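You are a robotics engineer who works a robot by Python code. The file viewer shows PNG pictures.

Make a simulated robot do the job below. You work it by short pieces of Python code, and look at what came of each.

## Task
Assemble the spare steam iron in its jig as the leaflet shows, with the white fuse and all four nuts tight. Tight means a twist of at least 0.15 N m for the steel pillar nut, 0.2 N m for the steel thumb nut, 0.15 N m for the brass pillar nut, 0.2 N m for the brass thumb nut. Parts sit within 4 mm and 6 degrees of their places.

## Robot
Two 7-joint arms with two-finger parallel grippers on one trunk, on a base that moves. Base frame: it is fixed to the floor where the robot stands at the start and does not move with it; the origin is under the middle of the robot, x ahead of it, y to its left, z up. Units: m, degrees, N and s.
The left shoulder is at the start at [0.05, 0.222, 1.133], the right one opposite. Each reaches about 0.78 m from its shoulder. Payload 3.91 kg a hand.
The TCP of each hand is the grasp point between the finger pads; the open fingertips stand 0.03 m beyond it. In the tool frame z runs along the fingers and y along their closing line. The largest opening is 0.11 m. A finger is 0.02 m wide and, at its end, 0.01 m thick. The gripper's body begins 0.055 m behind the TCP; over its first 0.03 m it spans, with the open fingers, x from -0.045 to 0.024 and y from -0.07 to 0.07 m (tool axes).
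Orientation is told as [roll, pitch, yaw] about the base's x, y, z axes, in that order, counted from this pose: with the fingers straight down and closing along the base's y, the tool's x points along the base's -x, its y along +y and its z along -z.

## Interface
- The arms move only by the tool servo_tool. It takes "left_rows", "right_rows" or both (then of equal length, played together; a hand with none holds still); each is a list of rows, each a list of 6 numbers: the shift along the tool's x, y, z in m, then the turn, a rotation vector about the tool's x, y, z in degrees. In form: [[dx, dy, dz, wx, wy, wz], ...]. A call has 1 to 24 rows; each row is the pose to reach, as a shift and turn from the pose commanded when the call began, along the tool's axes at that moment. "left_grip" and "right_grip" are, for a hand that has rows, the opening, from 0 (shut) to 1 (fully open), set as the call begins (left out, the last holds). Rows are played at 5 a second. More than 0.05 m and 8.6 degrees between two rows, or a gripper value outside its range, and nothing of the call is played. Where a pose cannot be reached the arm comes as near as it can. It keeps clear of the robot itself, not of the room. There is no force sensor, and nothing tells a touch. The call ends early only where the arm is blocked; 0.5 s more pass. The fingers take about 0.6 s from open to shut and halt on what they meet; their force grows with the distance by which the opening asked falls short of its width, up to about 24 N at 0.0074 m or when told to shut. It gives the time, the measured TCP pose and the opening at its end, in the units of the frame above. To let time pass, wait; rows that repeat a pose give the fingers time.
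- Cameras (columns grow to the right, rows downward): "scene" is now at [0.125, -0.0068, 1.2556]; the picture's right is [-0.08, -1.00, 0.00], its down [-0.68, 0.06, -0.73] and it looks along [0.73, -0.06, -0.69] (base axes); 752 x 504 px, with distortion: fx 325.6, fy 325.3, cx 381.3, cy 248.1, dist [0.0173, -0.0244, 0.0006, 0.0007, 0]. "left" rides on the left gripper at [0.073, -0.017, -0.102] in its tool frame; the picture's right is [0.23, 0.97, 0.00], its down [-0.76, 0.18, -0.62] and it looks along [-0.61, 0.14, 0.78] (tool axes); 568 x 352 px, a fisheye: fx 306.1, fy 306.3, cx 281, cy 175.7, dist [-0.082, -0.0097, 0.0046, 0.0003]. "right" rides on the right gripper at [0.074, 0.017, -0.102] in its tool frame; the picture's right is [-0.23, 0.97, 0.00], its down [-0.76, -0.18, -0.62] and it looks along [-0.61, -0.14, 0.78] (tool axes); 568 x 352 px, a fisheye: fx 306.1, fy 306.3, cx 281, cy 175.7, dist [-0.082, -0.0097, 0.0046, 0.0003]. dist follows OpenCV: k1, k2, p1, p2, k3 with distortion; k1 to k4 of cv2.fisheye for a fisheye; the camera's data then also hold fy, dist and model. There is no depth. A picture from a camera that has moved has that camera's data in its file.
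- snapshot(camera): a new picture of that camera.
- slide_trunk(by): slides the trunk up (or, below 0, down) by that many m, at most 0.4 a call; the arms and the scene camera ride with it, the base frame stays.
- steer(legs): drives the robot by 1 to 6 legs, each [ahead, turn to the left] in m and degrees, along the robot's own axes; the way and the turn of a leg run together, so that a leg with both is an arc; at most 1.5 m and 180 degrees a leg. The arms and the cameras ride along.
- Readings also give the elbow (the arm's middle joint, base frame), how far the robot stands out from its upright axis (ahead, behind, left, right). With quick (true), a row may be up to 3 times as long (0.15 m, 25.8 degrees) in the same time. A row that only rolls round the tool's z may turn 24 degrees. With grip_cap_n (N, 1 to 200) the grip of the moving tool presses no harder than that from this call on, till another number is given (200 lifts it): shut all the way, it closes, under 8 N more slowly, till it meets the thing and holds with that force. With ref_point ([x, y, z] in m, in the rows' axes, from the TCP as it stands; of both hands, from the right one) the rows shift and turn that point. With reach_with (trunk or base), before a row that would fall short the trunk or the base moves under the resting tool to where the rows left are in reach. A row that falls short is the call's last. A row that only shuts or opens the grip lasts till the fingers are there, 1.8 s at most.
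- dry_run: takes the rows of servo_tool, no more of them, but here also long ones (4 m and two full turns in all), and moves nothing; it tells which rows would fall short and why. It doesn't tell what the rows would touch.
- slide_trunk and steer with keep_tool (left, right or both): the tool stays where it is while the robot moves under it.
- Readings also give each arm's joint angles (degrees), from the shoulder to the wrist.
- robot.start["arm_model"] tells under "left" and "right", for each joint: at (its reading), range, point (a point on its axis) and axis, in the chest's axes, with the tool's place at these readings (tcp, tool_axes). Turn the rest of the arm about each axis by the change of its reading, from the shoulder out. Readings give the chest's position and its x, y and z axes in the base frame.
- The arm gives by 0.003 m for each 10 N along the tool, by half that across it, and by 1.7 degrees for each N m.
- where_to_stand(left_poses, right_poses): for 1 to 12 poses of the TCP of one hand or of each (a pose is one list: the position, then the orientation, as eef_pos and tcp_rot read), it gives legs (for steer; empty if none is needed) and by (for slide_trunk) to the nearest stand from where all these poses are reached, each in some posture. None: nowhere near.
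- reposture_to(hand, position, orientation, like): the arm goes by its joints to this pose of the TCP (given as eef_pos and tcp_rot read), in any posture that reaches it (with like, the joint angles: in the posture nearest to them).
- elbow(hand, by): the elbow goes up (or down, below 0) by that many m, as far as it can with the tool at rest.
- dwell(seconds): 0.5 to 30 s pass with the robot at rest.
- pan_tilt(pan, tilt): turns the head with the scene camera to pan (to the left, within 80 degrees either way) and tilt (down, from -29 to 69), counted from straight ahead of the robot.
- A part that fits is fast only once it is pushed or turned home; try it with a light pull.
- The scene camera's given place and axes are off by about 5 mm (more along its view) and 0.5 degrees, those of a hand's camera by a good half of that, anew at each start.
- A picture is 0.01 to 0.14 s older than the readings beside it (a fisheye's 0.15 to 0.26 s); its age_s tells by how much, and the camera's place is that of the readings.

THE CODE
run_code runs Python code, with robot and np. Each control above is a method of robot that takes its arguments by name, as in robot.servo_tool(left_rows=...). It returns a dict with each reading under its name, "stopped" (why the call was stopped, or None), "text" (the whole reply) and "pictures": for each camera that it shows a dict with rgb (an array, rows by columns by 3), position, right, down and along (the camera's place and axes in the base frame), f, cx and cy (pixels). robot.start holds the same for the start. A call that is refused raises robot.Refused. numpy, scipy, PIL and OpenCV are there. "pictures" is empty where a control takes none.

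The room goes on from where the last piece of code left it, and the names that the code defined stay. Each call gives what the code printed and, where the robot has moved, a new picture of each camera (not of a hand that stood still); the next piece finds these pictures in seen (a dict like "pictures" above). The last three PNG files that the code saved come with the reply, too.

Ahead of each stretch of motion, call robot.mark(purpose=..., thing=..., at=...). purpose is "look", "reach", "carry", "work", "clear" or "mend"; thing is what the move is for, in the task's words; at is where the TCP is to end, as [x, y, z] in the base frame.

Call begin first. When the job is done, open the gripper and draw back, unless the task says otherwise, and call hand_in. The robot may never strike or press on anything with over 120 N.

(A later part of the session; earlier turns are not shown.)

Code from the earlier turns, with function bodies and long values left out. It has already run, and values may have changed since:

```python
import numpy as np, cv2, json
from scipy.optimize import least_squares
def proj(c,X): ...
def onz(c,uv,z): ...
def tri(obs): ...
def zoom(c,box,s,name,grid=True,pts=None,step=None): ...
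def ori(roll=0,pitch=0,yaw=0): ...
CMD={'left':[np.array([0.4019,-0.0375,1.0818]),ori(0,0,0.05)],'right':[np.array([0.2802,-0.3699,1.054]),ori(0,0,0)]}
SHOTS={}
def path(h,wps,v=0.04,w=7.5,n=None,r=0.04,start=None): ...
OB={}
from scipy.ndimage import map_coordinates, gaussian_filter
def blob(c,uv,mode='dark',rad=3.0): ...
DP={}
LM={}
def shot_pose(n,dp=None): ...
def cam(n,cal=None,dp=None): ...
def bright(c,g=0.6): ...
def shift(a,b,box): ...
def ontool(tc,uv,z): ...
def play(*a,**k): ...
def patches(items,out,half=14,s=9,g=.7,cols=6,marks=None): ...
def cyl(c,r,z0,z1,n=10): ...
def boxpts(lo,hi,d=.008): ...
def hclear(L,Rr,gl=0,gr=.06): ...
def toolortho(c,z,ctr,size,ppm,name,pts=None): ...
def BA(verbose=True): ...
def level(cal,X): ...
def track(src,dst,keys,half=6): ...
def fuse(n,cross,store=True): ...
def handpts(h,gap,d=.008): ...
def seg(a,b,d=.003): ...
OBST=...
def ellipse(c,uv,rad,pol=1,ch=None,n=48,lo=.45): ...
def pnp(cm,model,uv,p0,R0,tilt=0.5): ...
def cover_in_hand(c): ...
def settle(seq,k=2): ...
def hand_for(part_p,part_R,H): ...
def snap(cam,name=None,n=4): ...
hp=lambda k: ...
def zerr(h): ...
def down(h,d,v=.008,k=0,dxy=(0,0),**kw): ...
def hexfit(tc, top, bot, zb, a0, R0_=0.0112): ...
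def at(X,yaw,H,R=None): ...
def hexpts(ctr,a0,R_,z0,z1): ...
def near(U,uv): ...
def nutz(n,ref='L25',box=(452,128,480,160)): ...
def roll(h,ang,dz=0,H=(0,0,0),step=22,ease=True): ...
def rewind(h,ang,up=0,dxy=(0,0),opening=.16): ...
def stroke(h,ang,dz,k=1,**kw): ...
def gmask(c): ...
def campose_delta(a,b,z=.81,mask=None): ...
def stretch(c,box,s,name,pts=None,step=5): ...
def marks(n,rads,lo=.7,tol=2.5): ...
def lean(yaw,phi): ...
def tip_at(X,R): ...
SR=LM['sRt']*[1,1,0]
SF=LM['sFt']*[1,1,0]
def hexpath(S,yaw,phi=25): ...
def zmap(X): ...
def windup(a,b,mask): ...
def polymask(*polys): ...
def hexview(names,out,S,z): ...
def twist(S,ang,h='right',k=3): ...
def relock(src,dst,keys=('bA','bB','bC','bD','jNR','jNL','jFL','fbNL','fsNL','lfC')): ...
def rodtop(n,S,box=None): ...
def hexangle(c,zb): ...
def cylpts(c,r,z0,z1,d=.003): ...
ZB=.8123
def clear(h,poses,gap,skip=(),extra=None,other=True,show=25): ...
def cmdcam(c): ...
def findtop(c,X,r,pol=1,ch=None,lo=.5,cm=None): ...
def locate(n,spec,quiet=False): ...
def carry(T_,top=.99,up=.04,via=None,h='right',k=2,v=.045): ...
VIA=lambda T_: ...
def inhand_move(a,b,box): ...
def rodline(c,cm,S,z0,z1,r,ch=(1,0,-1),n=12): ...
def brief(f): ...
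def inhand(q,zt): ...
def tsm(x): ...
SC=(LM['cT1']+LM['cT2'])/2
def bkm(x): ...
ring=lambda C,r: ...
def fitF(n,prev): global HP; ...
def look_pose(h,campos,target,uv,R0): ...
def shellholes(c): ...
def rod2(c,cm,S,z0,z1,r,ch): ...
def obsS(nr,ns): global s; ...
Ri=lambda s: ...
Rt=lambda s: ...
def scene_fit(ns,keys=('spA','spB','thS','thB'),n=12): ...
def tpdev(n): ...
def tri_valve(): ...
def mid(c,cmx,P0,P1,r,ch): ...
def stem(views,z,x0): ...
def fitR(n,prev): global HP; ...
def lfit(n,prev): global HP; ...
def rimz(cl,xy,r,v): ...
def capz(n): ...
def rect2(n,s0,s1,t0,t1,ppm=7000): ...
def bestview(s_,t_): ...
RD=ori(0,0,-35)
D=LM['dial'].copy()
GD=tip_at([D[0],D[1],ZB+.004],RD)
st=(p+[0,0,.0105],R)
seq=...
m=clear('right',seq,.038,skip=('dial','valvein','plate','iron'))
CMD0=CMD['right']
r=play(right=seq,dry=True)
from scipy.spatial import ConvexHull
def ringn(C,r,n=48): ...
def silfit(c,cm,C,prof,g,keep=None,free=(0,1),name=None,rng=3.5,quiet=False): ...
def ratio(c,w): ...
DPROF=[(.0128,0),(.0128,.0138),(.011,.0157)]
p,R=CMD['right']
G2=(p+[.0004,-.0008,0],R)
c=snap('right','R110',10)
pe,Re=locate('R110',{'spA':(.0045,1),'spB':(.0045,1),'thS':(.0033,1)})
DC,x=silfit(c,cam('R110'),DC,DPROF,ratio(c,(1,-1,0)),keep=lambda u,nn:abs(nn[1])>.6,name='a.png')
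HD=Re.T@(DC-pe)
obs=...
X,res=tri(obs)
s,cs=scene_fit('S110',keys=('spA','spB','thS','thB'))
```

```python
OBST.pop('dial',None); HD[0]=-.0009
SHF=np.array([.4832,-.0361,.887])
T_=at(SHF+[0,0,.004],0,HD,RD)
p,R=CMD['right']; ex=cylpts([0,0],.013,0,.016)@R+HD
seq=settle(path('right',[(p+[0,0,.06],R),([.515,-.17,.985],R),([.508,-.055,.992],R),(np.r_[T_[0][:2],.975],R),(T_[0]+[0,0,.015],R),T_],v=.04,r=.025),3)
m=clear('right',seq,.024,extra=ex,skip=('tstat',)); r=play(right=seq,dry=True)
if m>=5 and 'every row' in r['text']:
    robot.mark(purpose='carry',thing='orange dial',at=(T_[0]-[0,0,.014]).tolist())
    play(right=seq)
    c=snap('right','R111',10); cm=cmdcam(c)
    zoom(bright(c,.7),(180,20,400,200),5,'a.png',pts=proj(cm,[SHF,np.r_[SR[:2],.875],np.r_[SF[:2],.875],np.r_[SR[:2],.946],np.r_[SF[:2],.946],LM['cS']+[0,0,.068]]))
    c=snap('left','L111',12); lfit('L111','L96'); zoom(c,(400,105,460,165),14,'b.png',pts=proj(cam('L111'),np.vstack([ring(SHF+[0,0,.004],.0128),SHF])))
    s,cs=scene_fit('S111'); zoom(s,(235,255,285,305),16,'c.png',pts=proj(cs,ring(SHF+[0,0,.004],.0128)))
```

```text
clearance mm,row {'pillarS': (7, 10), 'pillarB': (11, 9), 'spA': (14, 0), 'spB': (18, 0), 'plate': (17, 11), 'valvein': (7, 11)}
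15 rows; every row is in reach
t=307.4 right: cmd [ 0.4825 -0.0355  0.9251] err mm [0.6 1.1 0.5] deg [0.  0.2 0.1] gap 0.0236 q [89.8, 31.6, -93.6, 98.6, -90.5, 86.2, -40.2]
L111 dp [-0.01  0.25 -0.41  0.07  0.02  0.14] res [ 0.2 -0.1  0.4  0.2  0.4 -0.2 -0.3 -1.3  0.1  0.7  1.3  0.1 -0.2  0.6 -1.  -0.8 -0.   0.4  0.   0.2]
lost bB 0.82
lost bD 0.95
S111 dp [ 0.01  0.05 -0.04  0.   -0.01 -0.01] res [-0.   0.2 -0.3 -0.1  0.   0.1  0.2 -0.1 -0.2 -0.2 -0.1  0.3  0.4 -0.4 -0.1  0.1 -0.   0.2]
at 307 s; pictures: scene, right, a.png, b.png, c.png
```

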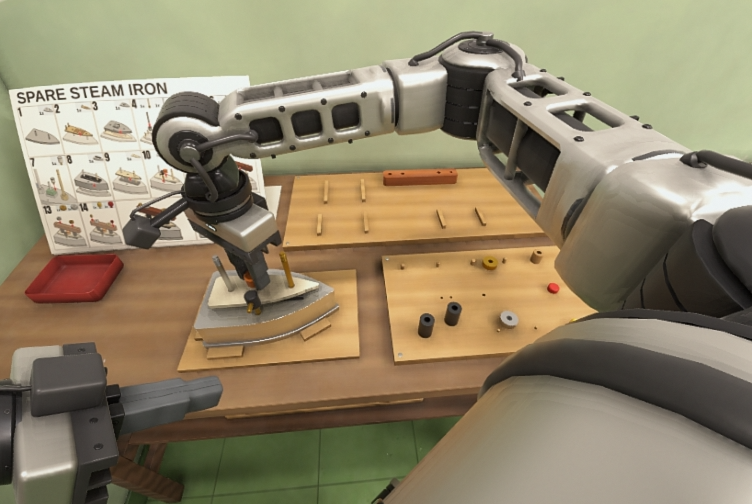

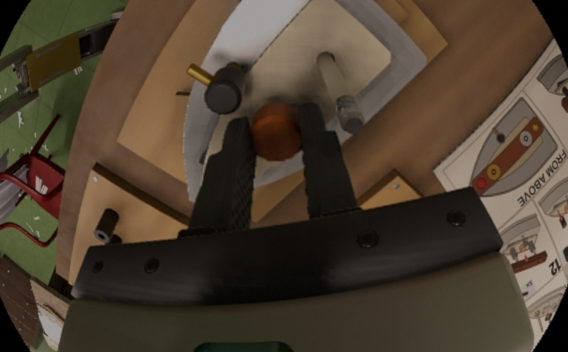

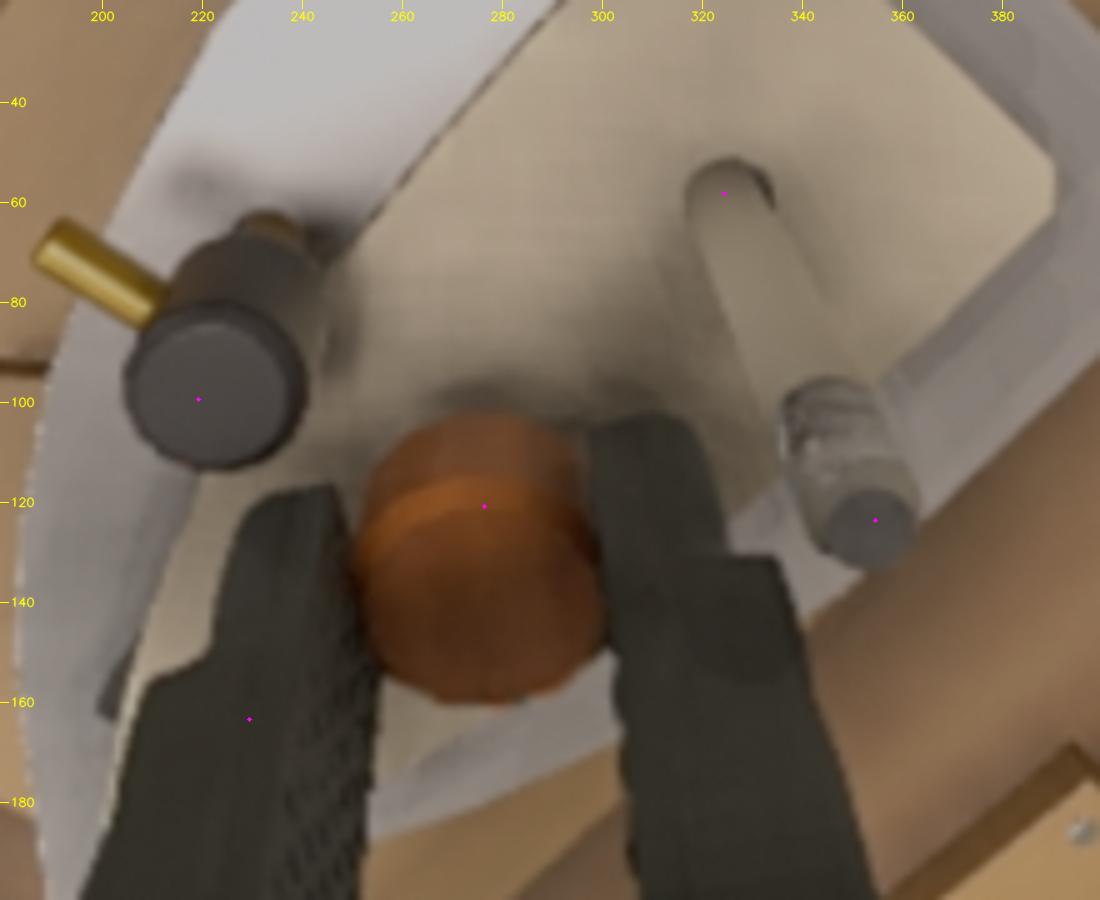

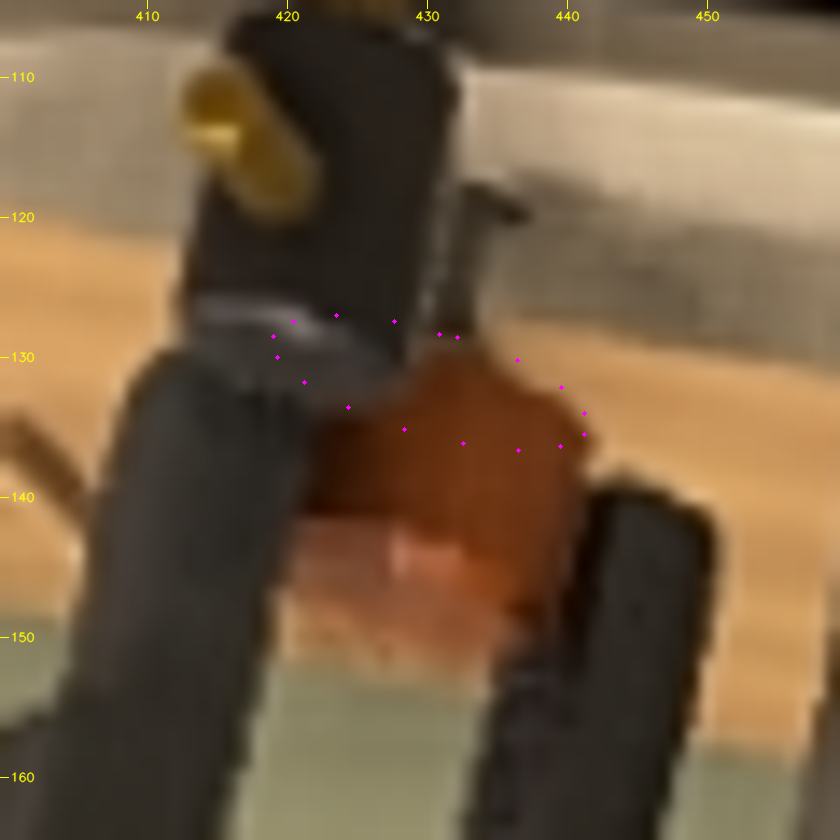

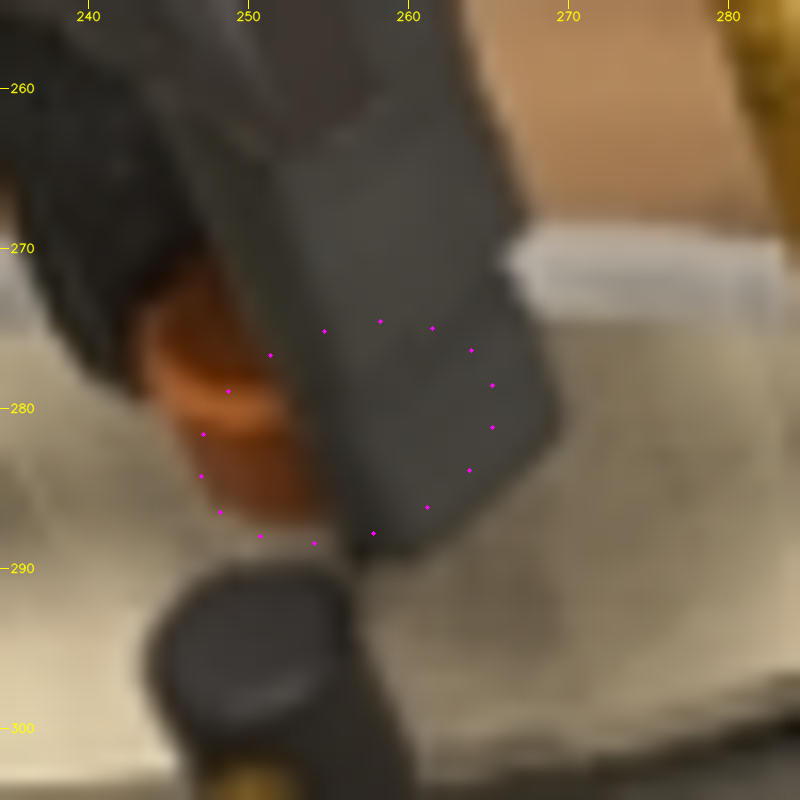

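```python
c=SHOTS['R111']
o=[(cam('R73'),ellipse(SHOTS['R73'],(423.5,124.5),13.5,pol=-1,lo=.7)),(cam('R96'),ellipse(SHOTS['R96'],(369.5,195),5,pol=-1)),(cam('L96'),None)]
print([x[1] for x in o])
patches([('R73',np.r_[SR[:2],.946]),('R96',np.r_[SR[:2],.946]),('L96',np.r_[SR[:2],.946]),('L96',np.r_[SF[:2],.946]),('R111',np.r_[SR[:2],.946]),('R111',LM['fsNL']),('R111',LM['nsNL']),('R111',LM['jNR']),('R111',LM['jFL']),('R111',LM['spA']),('R111',LM['lfC']),('R111',LM['fbNL'])],'a.png',half=16,s=8,cols=4)
```

```text
[array([423.8015, 124.4767]), array([370.1995, 195.7759]), None]
at 307 s; pictures: a.png
```

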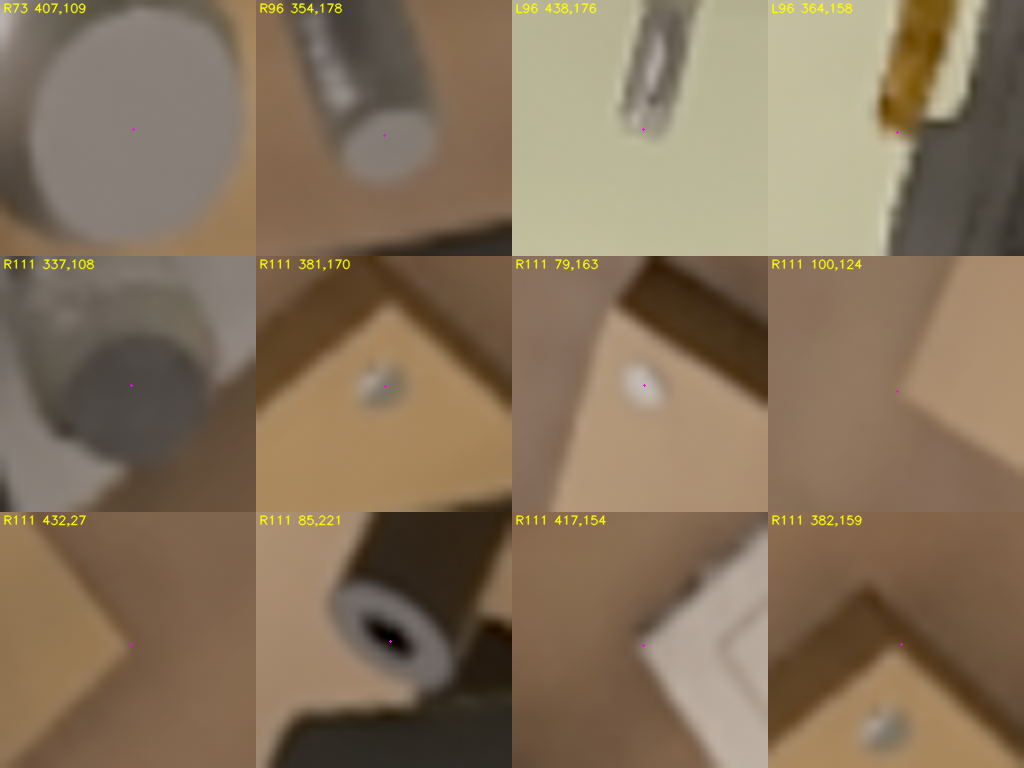

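```python
def pp(x0,y0,u,v,s=8): return np.array([x0+u/s-.5,y0+v/s-.5])
OB[('R111','fsNL')]=pp(381,170,126,128); OB[('R111','nsNL')]=pp(79,163,130,129); OB[('R111','jNR')]=pp(100,124,132,136); OB[('R111','jFL')]=pp(432,27,131,131); OB[('R111','spA')]=blob(c,(101,237),rad=5); OB[('R111','fbNL')]=pp(382,159,126,134)
pe,Re=fuse('R111',[])
q111=ellipse(c,(353.7,125.3),8.3,pol=1,lo=.7)
X,res=tri([(cam('R73'),(423.8,124.5)),(cam('R96'),(370.2,195.8)),(cam('R111'),q111),(cam('L96'),(454.2,192.2))]); print('steel top',X,res); LM['sTop']=X
OB[('R111','sTop')]=q111; pe,Re=fuse('R111',[])
X=pe+Re@HD; print('dial - shaft',(X-SHF)*1e3)
cl=cam('L111'); print('left: dial edge px pred',proj(cl,ringn(X+[0,0,.008],.0128))[:,0].max(), 'shaft',proj(cl,SHF-[0,0,.005]))
g=SHOTS['L111']['f32']; print(np.round(g[138:143,436:445].mean(0)[:,0]),np.round(g[122:125,428:438].mean(0).mean(1)))
g=SHOTS['L96']['f32']; print(np.round(g[122:125,426:438].mean(0).mean(1)),proj(cam('L96'),SHF-[0,0,.0055]))
```

```text
R111 dp [ 0.09  0.26  0.27 -0.02 -0.02  0.03] res [ 0.1  0.4  0.4 -0.3 -1.  -0.4 -0.6  0.4  0.2  0.5  1.1 -0.5]
steel top [0.4809 0.0039 0.9465] [array([1. , 2.1]), array([-0.2, -0.5]), array([-0.2, -0.8]), array([-0.2,  0.1])]
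R111 dp [-0.04  0.35  0.17 -0.06 -0.07  0.04] res [ 0.1  0.5  0.4 -0.2 -1.  -0.3 -0.5  0.6  0.3  0.5  1.1 -0.4 -0.  -0.2]
dial - shaft [0.1632 0.7847 4.3689]
left: dial edge px pred 440.7301943811567 shaft [431.7302 123.9936]
[107. 105. 103.  97.  83.  80.  78.  72.  77.] [31. 34. 53. 70. 50. 54. 73. 93. 93. 90.]
[119. 126. 127. 113.  59.  54.  46.  60.  72. 113. 124. 121.] [431.9172 123.2338]
at 307 s; pictures: none, as the robot has not moved
```

```python
def dialz(n,prev='R111'):
    c=snap('right',n,8); pe,Re=fitR(n,prev); X=pe+Re@HD; print('dial - shaft',(X-SHF)*1e3,'lag',(pe-CMD['right'][0])*1e3); return c
OB.pop(('R111','sTop'))
down('right',.0085,v=.004,k=2,dxy=(-.00015,-.0007)); print('zerr',zerr('right'))
c=dialz('R112')
cL=snap('left','L112',10); zoom(cL,(400,105,460,165),14,'b.png')
```

```text
t=308.7 right: cmd [ 0.4823 -0.0362  0.9166] err mm [-0.   1.4  0.9] deg [0.  0.2 0.1] gap 0.0236 q [88.9, 31.8, -94.1, 98.7, -91.4, 85.4, -40.2]
zerr 0.8945770628000504
lost fsNL 0.89
lost spA 0.66
R112 dp [ 0.75 -0.27  0.11 -0.04 -0.02 -0.  ] res [ 0.6 -0.1 -1.  -0.2 -0.8  0.7  1.1 -0.2]
dial - shaft [ 0.5136 -0.4048 -4.0307] lag [0.7289 0.3038 0.4704]
at 309 s; pictures: scene, right, b.png
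```

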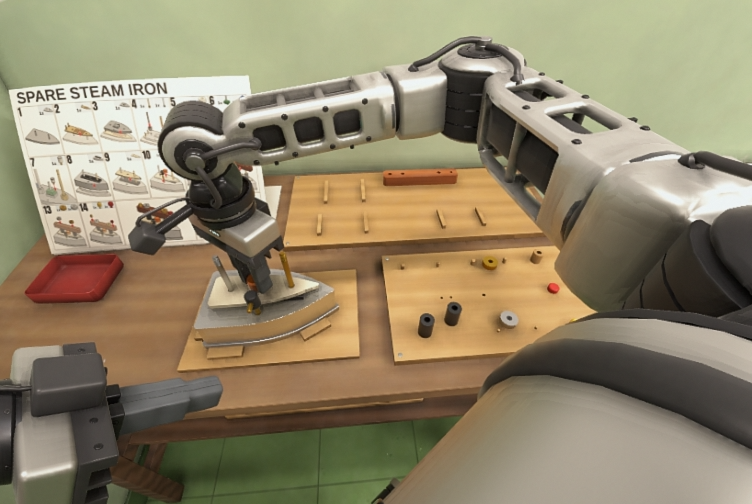

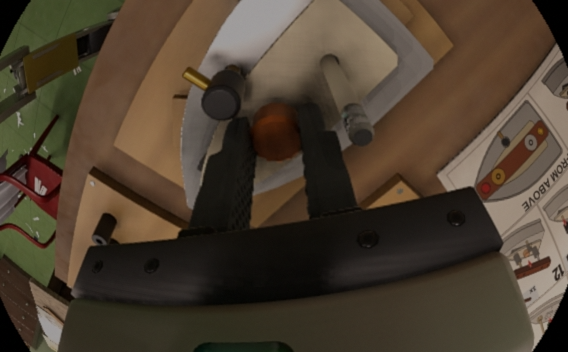

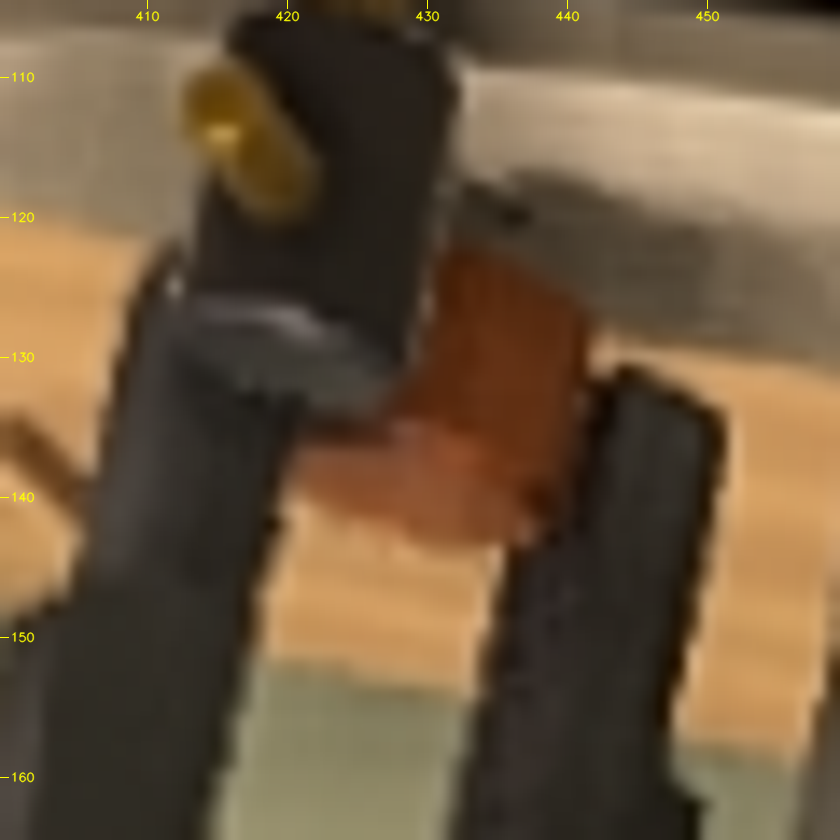

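```python
robot.mark(purpose='work',thing='orange dial',at=(CMD['right'][0]-[0,0,.008]).tolist())
down('right',.011,v=.004,k=2,dxy=(-.0002,.0002)); print('zerr',zerr('right'))
c=dialz('R113','R112')
cL=snap('left','L113',10); zoom(cL,(400,100,460,160),14,'b.png'); print(shift(SHOTS['L112'],cL,(432,135,455,160)))
```

```text
t=310.0 right: cmd [ 0.4821 -0.036   0.9056] err mm [0.4 2.2 4.2] deg [0.2 0.1 0.1] gap 0.0236 q [88.1, 31.7, -94.6, 98.8, -92.5, 84.5, -40.0]
zerr 4.194577062800131
R113 dp [ 0.6  -0.46  1.61 -0.03 -0.09 -0.02] res [ 0.5 -0.3 -0.9 -0.1 -0.8  0.4  1.1  0.3]
dial - shaft [  0.408   -0.0061 -12.2142] lag [0.7432 0.4399 3.2864]
[ 1.2651 -6.4214]
at 310 s; pictures: scene, right, b.png
```

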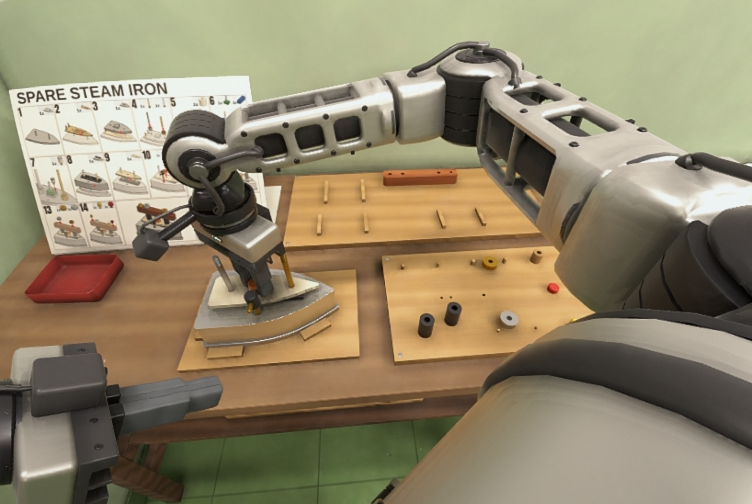

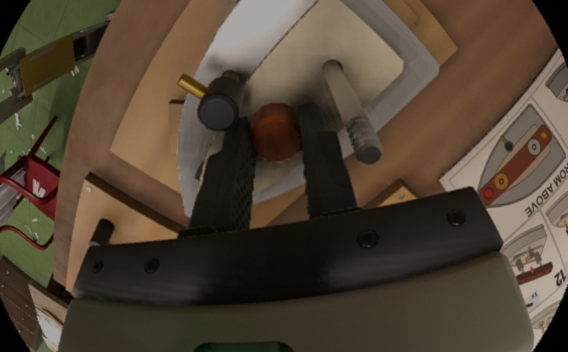

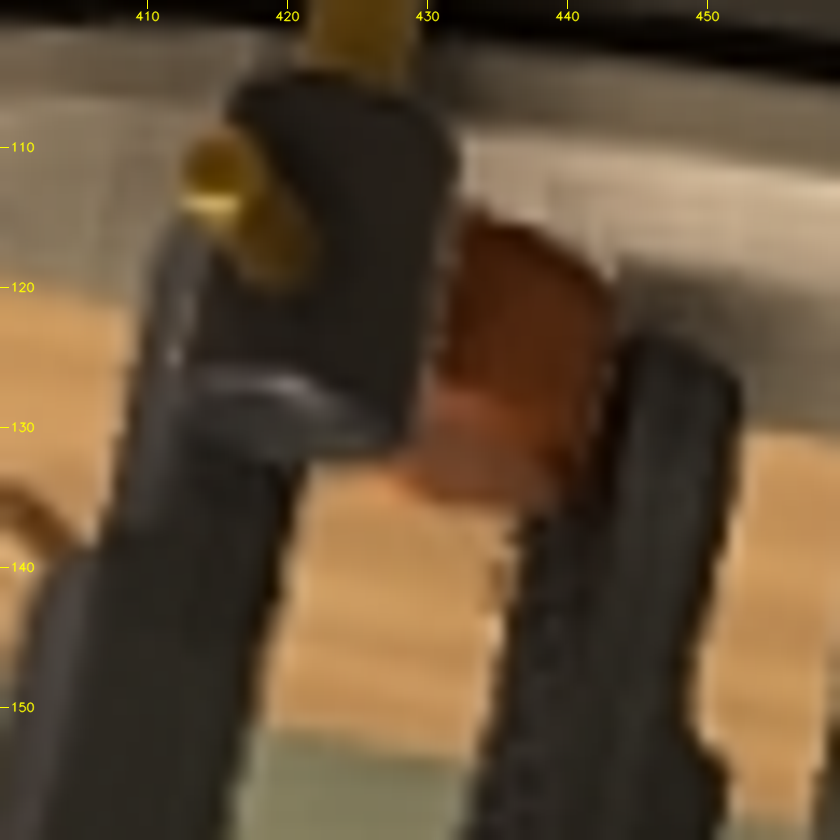

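```python
down('right',.0055,v=.004,k=2,dxy=(0,-.0003)); print('zerr',zerr('right'))
c=dialz('R114','R113')
cL=snap('left','L114',10); zoom(cL,(400,100,460,160),14,'b.png'); print(shift(SHOTS['L113'],cL,(431,112,444,138)),shift(SHOTS['L113'],cL,(450,85,500,115)))
```

```text
t=311.1 right: cmd [ 0.4821 -0.0363  0.9001] err mm [0.5 2.5 9.6] deg [0.3 0.2 0.1] gap 0.0236 q [88.0, 31.7, -94.6, 98.5, -92.5, 84.5, -40.2]
zerr 9.594577062799981
R114 dp [ 0.77 -0.16  4.59 -0.06 -0.07 -0.01] res [ 0.4 -0.1 -1.1  0.  -0.5  0.4  1.1  0.2]
dial - shaft [  0.583    0.111  -12.5715] lag [0.9577 0.8564 8.4299]
[0.4819 0.0245] [0.2053 0.0158]
at 311 s; pictures: scene, b.png
```

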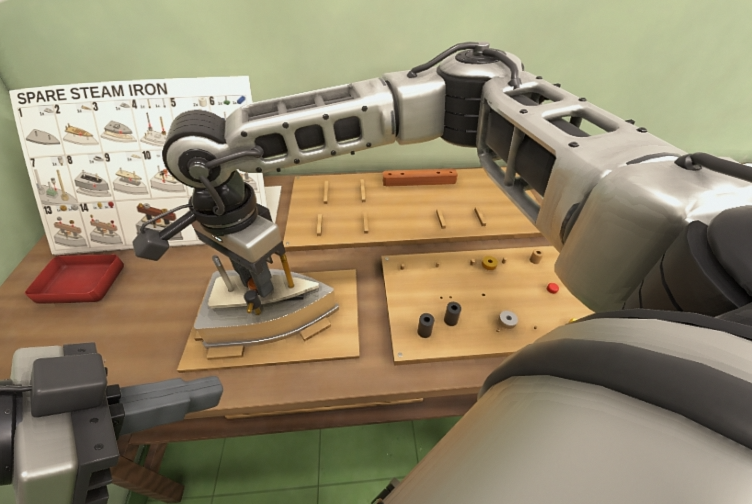

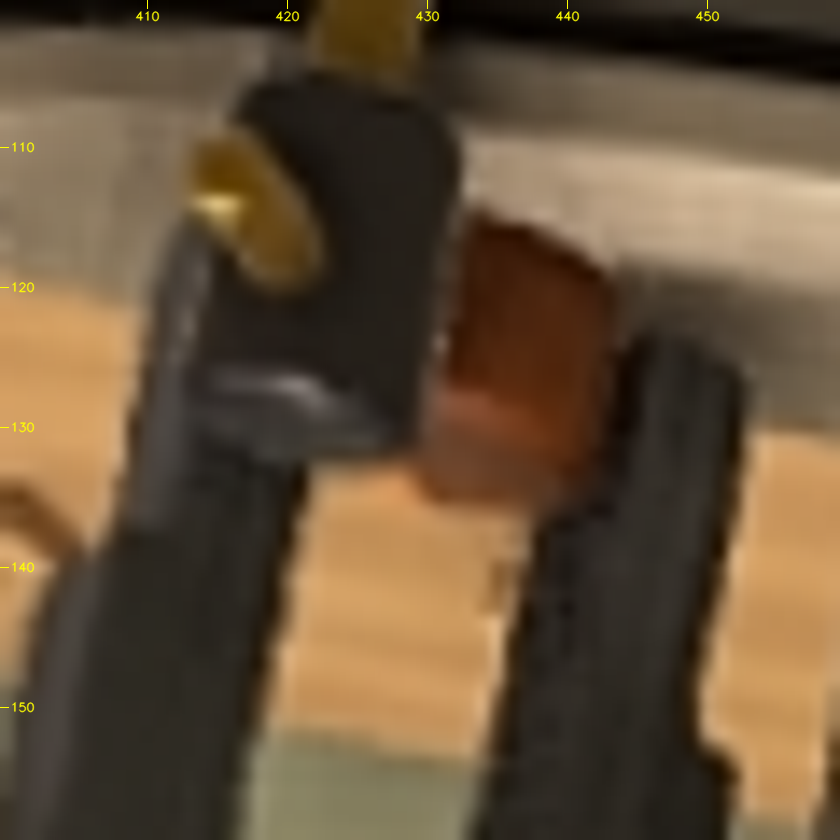

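```python
OBST.pop('tstat',None); OBST['dialin']=cylpts(SHF,.013,.875,.891)
SA=LM['spA'].copy(); GA=tip_at([SA[0],SA[1],.8335],RD)
p,R=CMD['right']; st=(p+[0,0,.0095],R)
seq=settle(path('right',[(p+[0,0,.075],R),([.482,-.07,1.0],R),([.46,-.17,.985],R),([.441,-.27,.945],R),(GA[0]+[0,0,.04],R),GA],v=.042,r=.022,start=st),2)
CMD0=CMD['right']; CMD['right']=list(st); m=clear('right',seq,.033,skip=('dialin','plate','iron','spA')); CMD['right']=CMD0
r=play(right=seq,dry=True)
if m>=4 and 'every row' in r['text']:
    robot.mark(purpose='clear',thing='orange dial',at=st[0].tolist())
    play(right=[(p+[0,0,.005],R),(p+[0,0,.0085],R)]); play(right=[st,st],rg=.3)
    robot.mark(purpose='reach',thing='first black spacer',at=GA[0].tolist())
    play(right=seq)
    c=snap('right','R115',8); cm=cmdcam(c); Y,q=findtop(c,SA,.0045,lo=.7)
    zoom(bright(c,.6),(220,70,340,180),8,'a.png',pts=proj(cm,ring(SA,.0105)))
    c=snap('left','L115',12); zoom(c,(385,85,475,160),11,'b.png')
```

```text
clearance mm,row {'pillarS': (8, 1), 'pillarB': (9, 2), 'spB': (20, 10), 'valvein': (7, 0)}
13 rows; every row is in reach
t=311.7 right: cmd [ 0.4821 -0.0363  0.9086] err mm [0.8 2.5 1.2] deg [0.2 0.2 0.1] gap 0.0236 q [88.1, 31.8, -94.5, 98.7, -92.4, 84.6, -40.2]
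t=312.5 right: cmd [ 0.4821 -0.0363  0.9096] err mm [ 0.8 -0.7  0.7] deg [0.2 0.2 0.1] gap 0.0337 q [88.1, 31.9, -94.4, 98.9, -92.3, 84.7, -40.1]
t=315.2 right: cmd [ 0.4395 -0.2819  0.8635] err mm [-2.3  0.3 -0.1] deg [0.2 0.2 0.1] gap 0.0337 q [80.2, 81.2, -102.6, 142.0, -108.6, 77.6, -44.3]
seen [278.2 145.1] off mm [ 1.76 -0.17  0.  ]
at 315 s; pictures: scene, right, a.png, b.png
```

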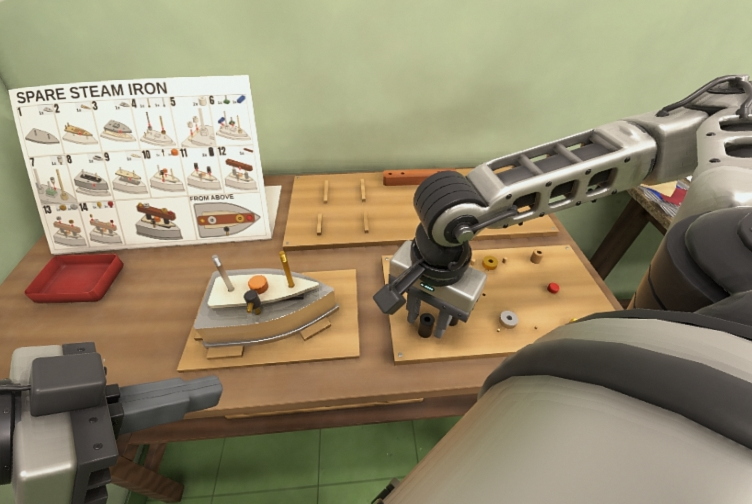

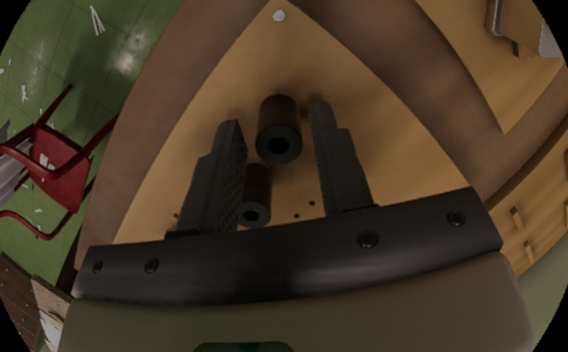

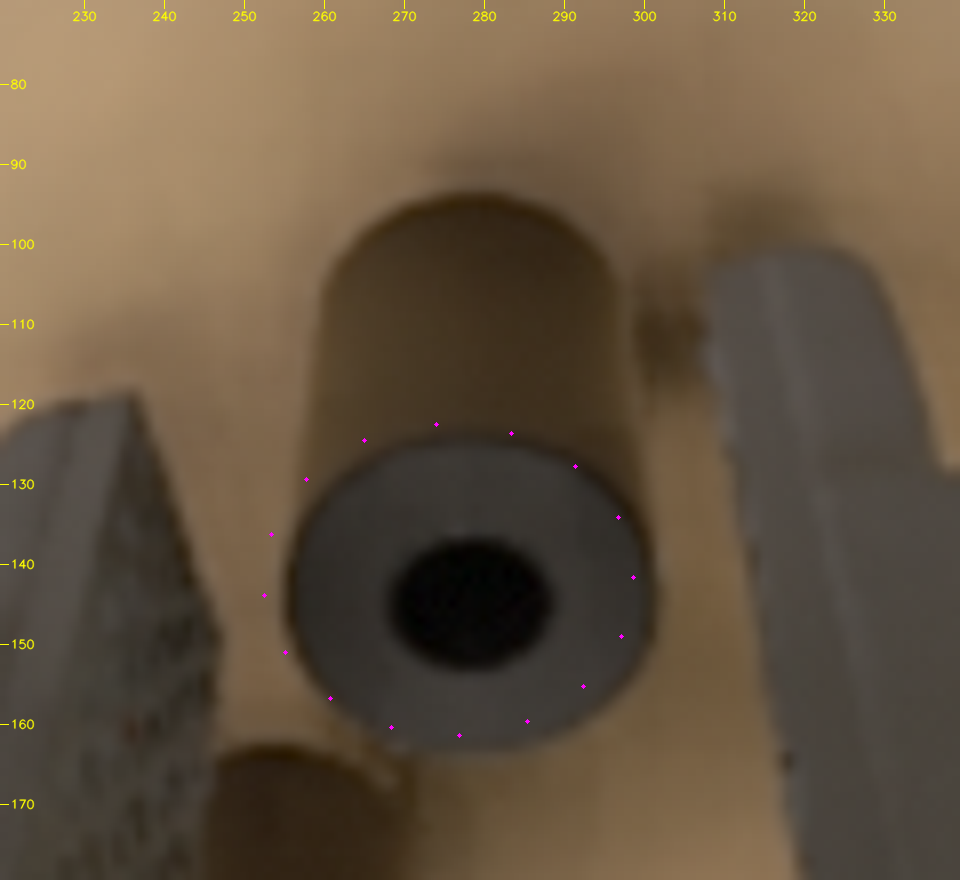

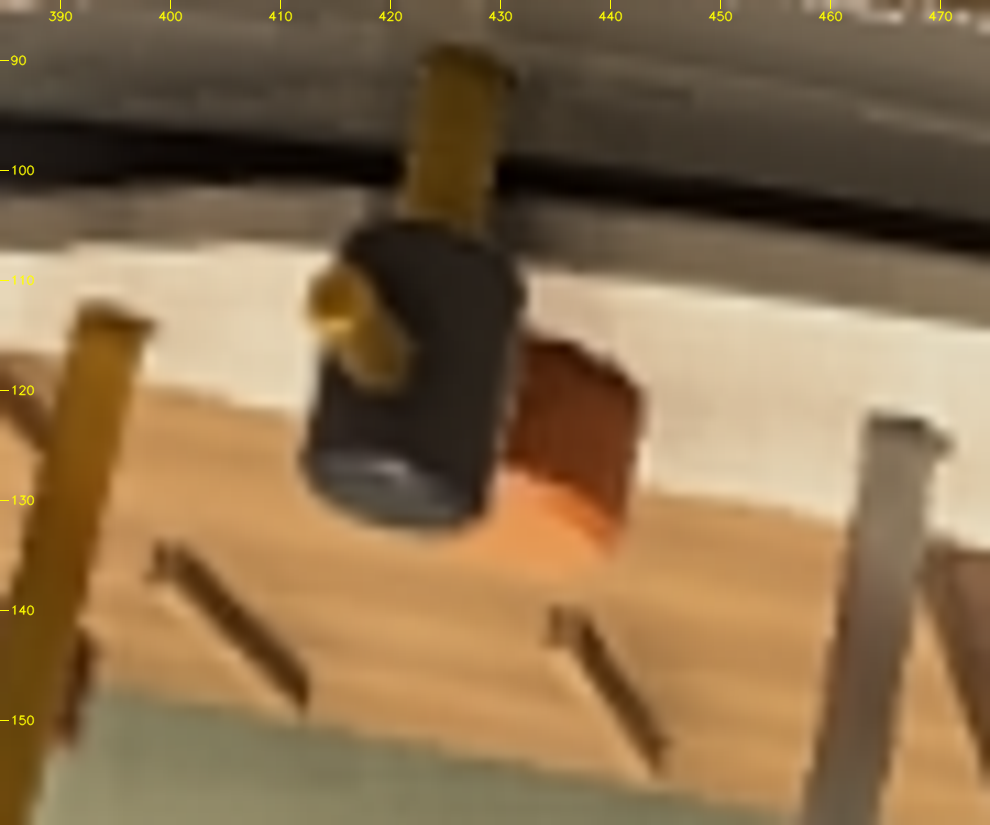

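```python
def take_spacer(n,key,Y,others):
    global HSP
    p,R=CMD['right']; play(right=[(p+np.r_[(Y-LM[key])[:2],0],R)]*3,rg=0)
    c=snap('right',n,10)
    if others: pe,Re=locate(n,others)
    else: pe,Re=shot_pose(n)
    cm=cam(n); q=ellipse(c,blob(c,(276,143),rad=15),9,lo=.7); Yt=onz(cm,q,.848)
    B0,x=silfit(c,cm,np.r_[Yt[:2],ZB],[(.0105,0),(.0105,.0357)],-c['f32'][...,0],keep=lambda u,nn:nn[1]<-.55,rng=3)
    HSP=Re.T@(np.r_[Yt[:2],ZB]-pe); print(q,'HSP',HSP*1e3,'base - top',(B0-Yt)[:2]*1e3); return q
qS=take_spacer('R116','spA',Y,{'nsNL':(.003,0)})
OBST.pop('spA',None)
TOPS=np.r_[LM['sTop'][:2],.9465]
T_=at(TOPS+[0,0,.0045],0,HSP,RD)
p,R=CMD['right']; ex=cylpts([0,0],.0105,0,.036)@R+HSP
seq=settle(path('right',[(p+[0,0,.06],R),([.47,-.19,1.01],R),([.48,-.06,1.035],R),(np.r_[T_[0][:2],1.025],R),T_],v=.042,r=.02),3)
m=clear('right',seq,.021,extra=ex); r=play(right=seq,dry=True); print(T_[0])
```

```text
t=315.9 right: cmd [ 0.4413 -0.282   0.8635] err mm [-1.6 -0.7  1.9] deg [0.2 0.2 0.1] gap 0.0197 q [80.3, 81.3, -102.5, 141.6, -108.3, 77.6, -44.8]
[('nsNL', [-0.1, 1.9])]
R116 dp [-0.56  0.69 -0.11  0.02  0.02 -0.  ] res [ 0.  -0.5]
fit [-0.15  0.08  0.    0.    0.  ] n 15 mad 0.07
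[276.2252 143.94  ] HSP [-1.2175  0.0256 51.8431] base - top [-0.1508  0.0775]
clearance mm,row {'pillarS': (9, 11), 'spB': (19, 0)}
15 rows; every row is in reach
[0.4799 0.0046 1.0028]
at 316 s; pictures: scene, right
```

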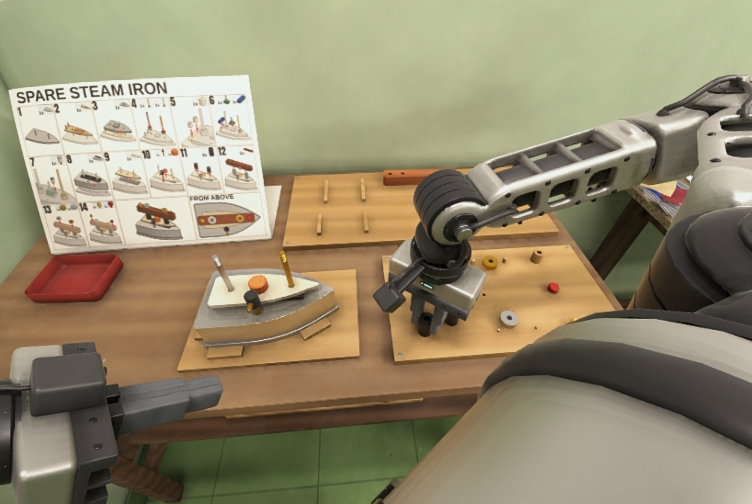

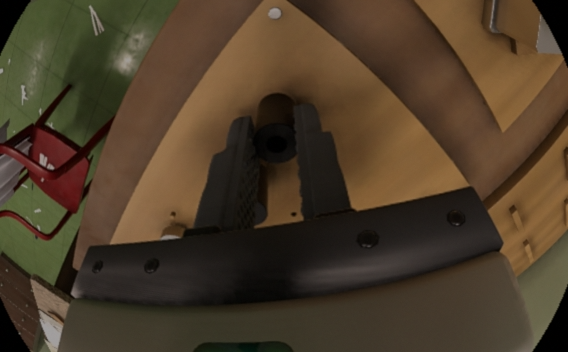

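```python
robot.mark(purpose='carry',thing='first black spacer',at=(T_[0]-[0,0,.076]).tolist())
play(right=seq)
def edges(c,cmx,C,z0,z1,r,g,rng=4):
    """sideways offset (px) and width (mm) of an upright round thing whose edges are the steepest steps of g near +-r"""
    P0=np.r_[C[:2],z0];P1=np.r_[C[:2],z1]; U=proj(cmx,np.linspace(P0,P1,10)); t=U[-1]-U[0];t/=np.linalg.norm(t);nn=np.array([-t[1],t[0]])
    Pm=(P0+P1)/2; side=np.cross([0,0,1],Pm-cmx['position']); side/=np.linalg.norm(side)
    e=[(proj(cmx,Pm+s_*side*r)-proj(cmx,Pm))@nn for s_ in(1,-1)]; out=[]
    for e0 in e:
        o=np.arange(e0-min(rng,abs(e0)*.8),e0+min(rng,abs(e0)*.8),.05); v=np.mean([map_coordinates(g,[u[1]+o*nn[1],u[0]+o*nn[0]],order=3) for u in U],0); d=np.abs(np.gradient(v)); d=np.clip(d-.6*d.max(),0,None); out.append((o*d).sum()/d.sum()-e0)
    k=(e[0]-e[1])/2/r*1e-3
    return (out[0]+out[1])/2/k,2*r*1e3+(out[0]-out[1])/k,side[:2]
def spacer_check(n,TOP,S_,zb):
    c=snap('right','R%d'%n,8); cL=snap('left','L%d'%n,12); lfit('L%d'%n,'L96'); cl=cam('L%d'%n); s,cs=scene_fit('S%d'%n,keys=('thS','thB'))
    A=[];b=[]
    for nm,cc,cx in(('left',cL,cl),('scene',s,cs)):
        g=cc['f32'].mean(2); e1=edges(cc,cx,TOP,zb+.005,zb+.014,.0105,g); e2=edges(cc,cx,TOP,.895 if nm=='scene' else .925,.915 if nm=='scene' else .94,.0037,g if S_ is SR else cc['f32'][...,2],2.5)
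        print(nm,'spacer',np.round(e1[:2],2),'pillar',np.round(e2[:2],2),'dir',np.round(e1[2],2))
    u=proj(cl,TOP).astype(int); zoom(cL,(u[0]-30,u[1]-25,u[0]+30,u[1]+45),12,'b.png',pts=proj(cl,np.vstack([ring(np.r_[TOP[:2],zb],.0105),TOP])))
    u=proj(cs,TOP).astype(int); zoom(s,(u[0]-25,u[1]-30,u[0]+25,u[1]+30),14,'c.png',pts=proj(cs,np.vstack([ring(np.r_[TOP[:2],zb],.0105),TOP])))
    patches([('R%d'%n,LM[k]) for k in('fsNL','nsNL','jNR','jFL','jNL','fbNL','lfC','bA')],'a.png',half=16,s=8,cols=4)
spacer_check(117,TOPS,SR,.951)
```

```text
t=319.0 right: cmd [0.4799 0.0046 1.0028] err mm [-0.  -1.3  1.1] deg [0.2 0.2 0.1] gap 0.0197 q [96.6, 24.1, -89.3, 89.4, -83.9, 93.3, -41.7]
lost jFL 0.87
lost spA 0.51
L117 dp [-0.11  0.26 -0.34  0.07 -0.    0.08] res [ 0.5 -0.1  0.5  0.1 -0.  -1.2  0.1  0.5  0.2  0.7 -1.1 -0.7  0.1  0.2  0.2  0.2]
lost jNL 0.94
lost bB 0.76
lost bD 0.93
S117 dp [ 0.03  0.02 -0.02  0.01 -0.01 -0.02] res [ 0.  -0.   0.  -0.1 -0.1  0.   0.1 -0.2  0.2 -0.1 -0.3  0.3]
left spacer [-0.75 21.52] pillar [-0.4   7.18] dir [0.16 0.99]
scene spacer [-0.47 21.07] pillar [-0.68  7.79] dir [-0.56  0.83]
at 319 s; pictures: scene, right, b.png, c.png, a.png
```

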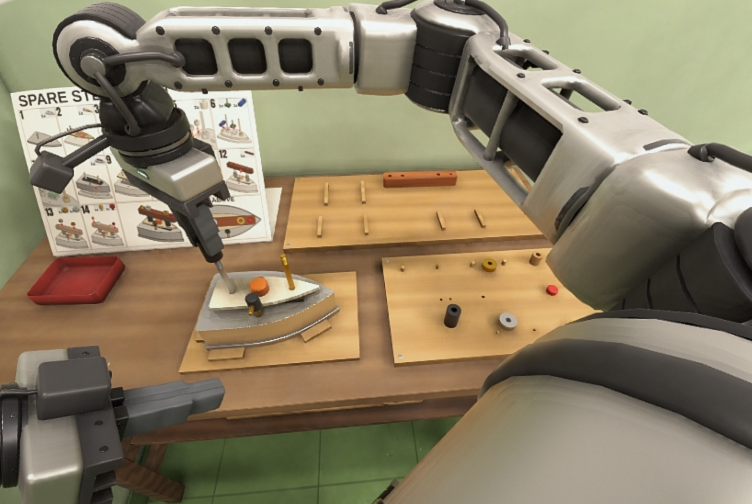

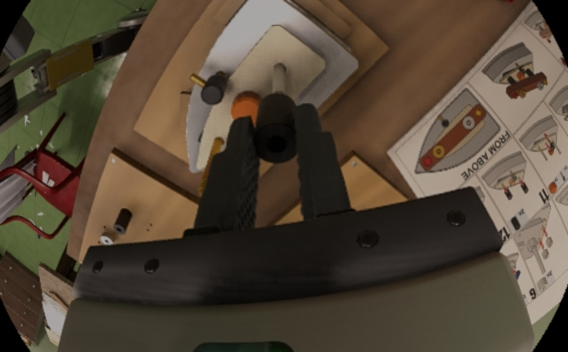

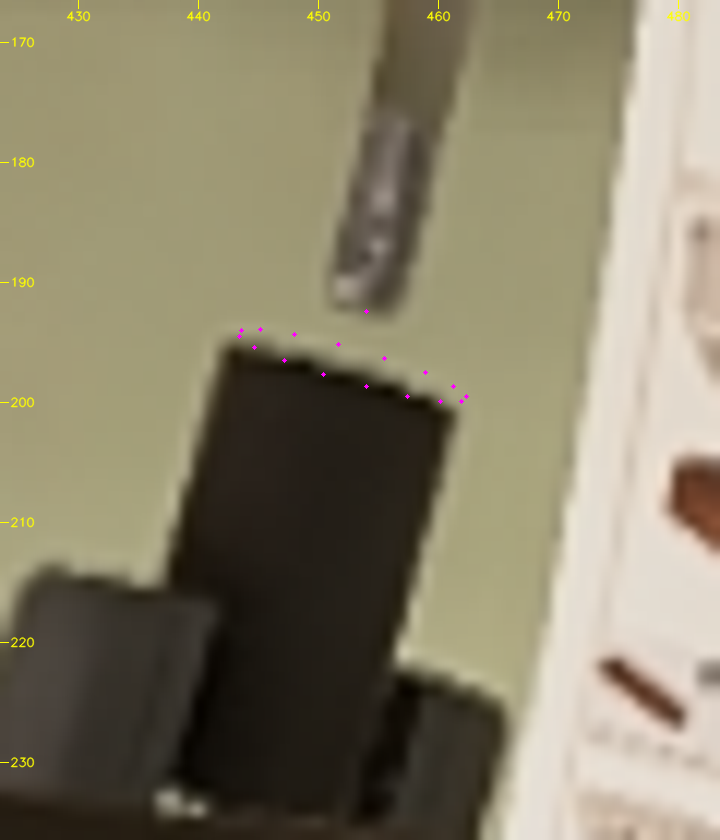

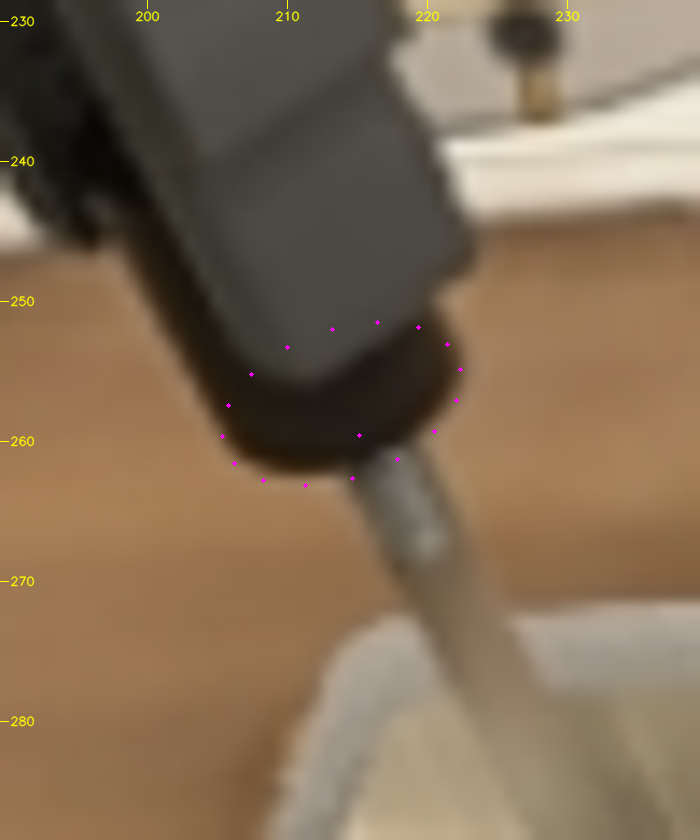

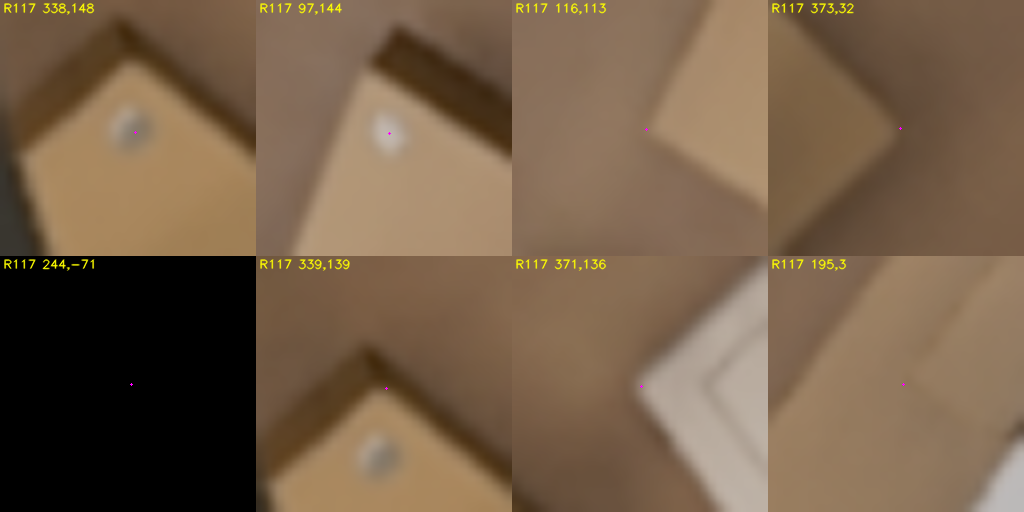

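```python
c=SHOTS['R117']; cm=cmdcam(c); g=c['f32'].mean(2)
e1=edges(c,cm,TOPS,.953,.961,.0105,g); e2=edges(c,cm,TOPS,.885,.91,.0037,g,2.5); print(e1,e2)
down('right',.010,v=.004,k=1,dxy=(.0003,.0003)); print('zerr',zerr('right'))
if zerr('right')<2.6:
    down('right',CMD['right'][0][2]-.9255,v=.012,k=2); print('zerr',zerr('right'))
cL=snap('left','L118',8); zoom(cL,(430,100,500,190),9,'b.png',pts=proj(cam('L117'),ring(np.r_[TOPS[:2],.8749],.0105)))
```

```text
(np.float64(-0.9308832416837961), np.float64(19.89260846365743), array([0.7575, 0.6529])) (np.float64(0.34142415672731175), np.float64(8.002718489090672), array([0.7575, 0.6529]))
t=320.2 right: cmd [0.4802 0.0049 0.9928] err mm [ 1.1  0.6 -0. ] deg [0.2 0.2 0.1] gap 0.0197 q [95.6, 24.1, -89.9, 89.4, -84.8, 92.3, -41.8]
zerr -0.04313813673662015
t=322.1 right: cmd [0.4802 0.0049 0.9255] err mm [-0.4 -1.1  1.9] deg [0.2 0.2 0.1] gap 0.0197 q [89.1, 24.1, -93.5, 89.7, -90.7, 85.9, -41.5]
zerr 1.9000000000000128
at 322 s; pictures: scene, right, b.png
```

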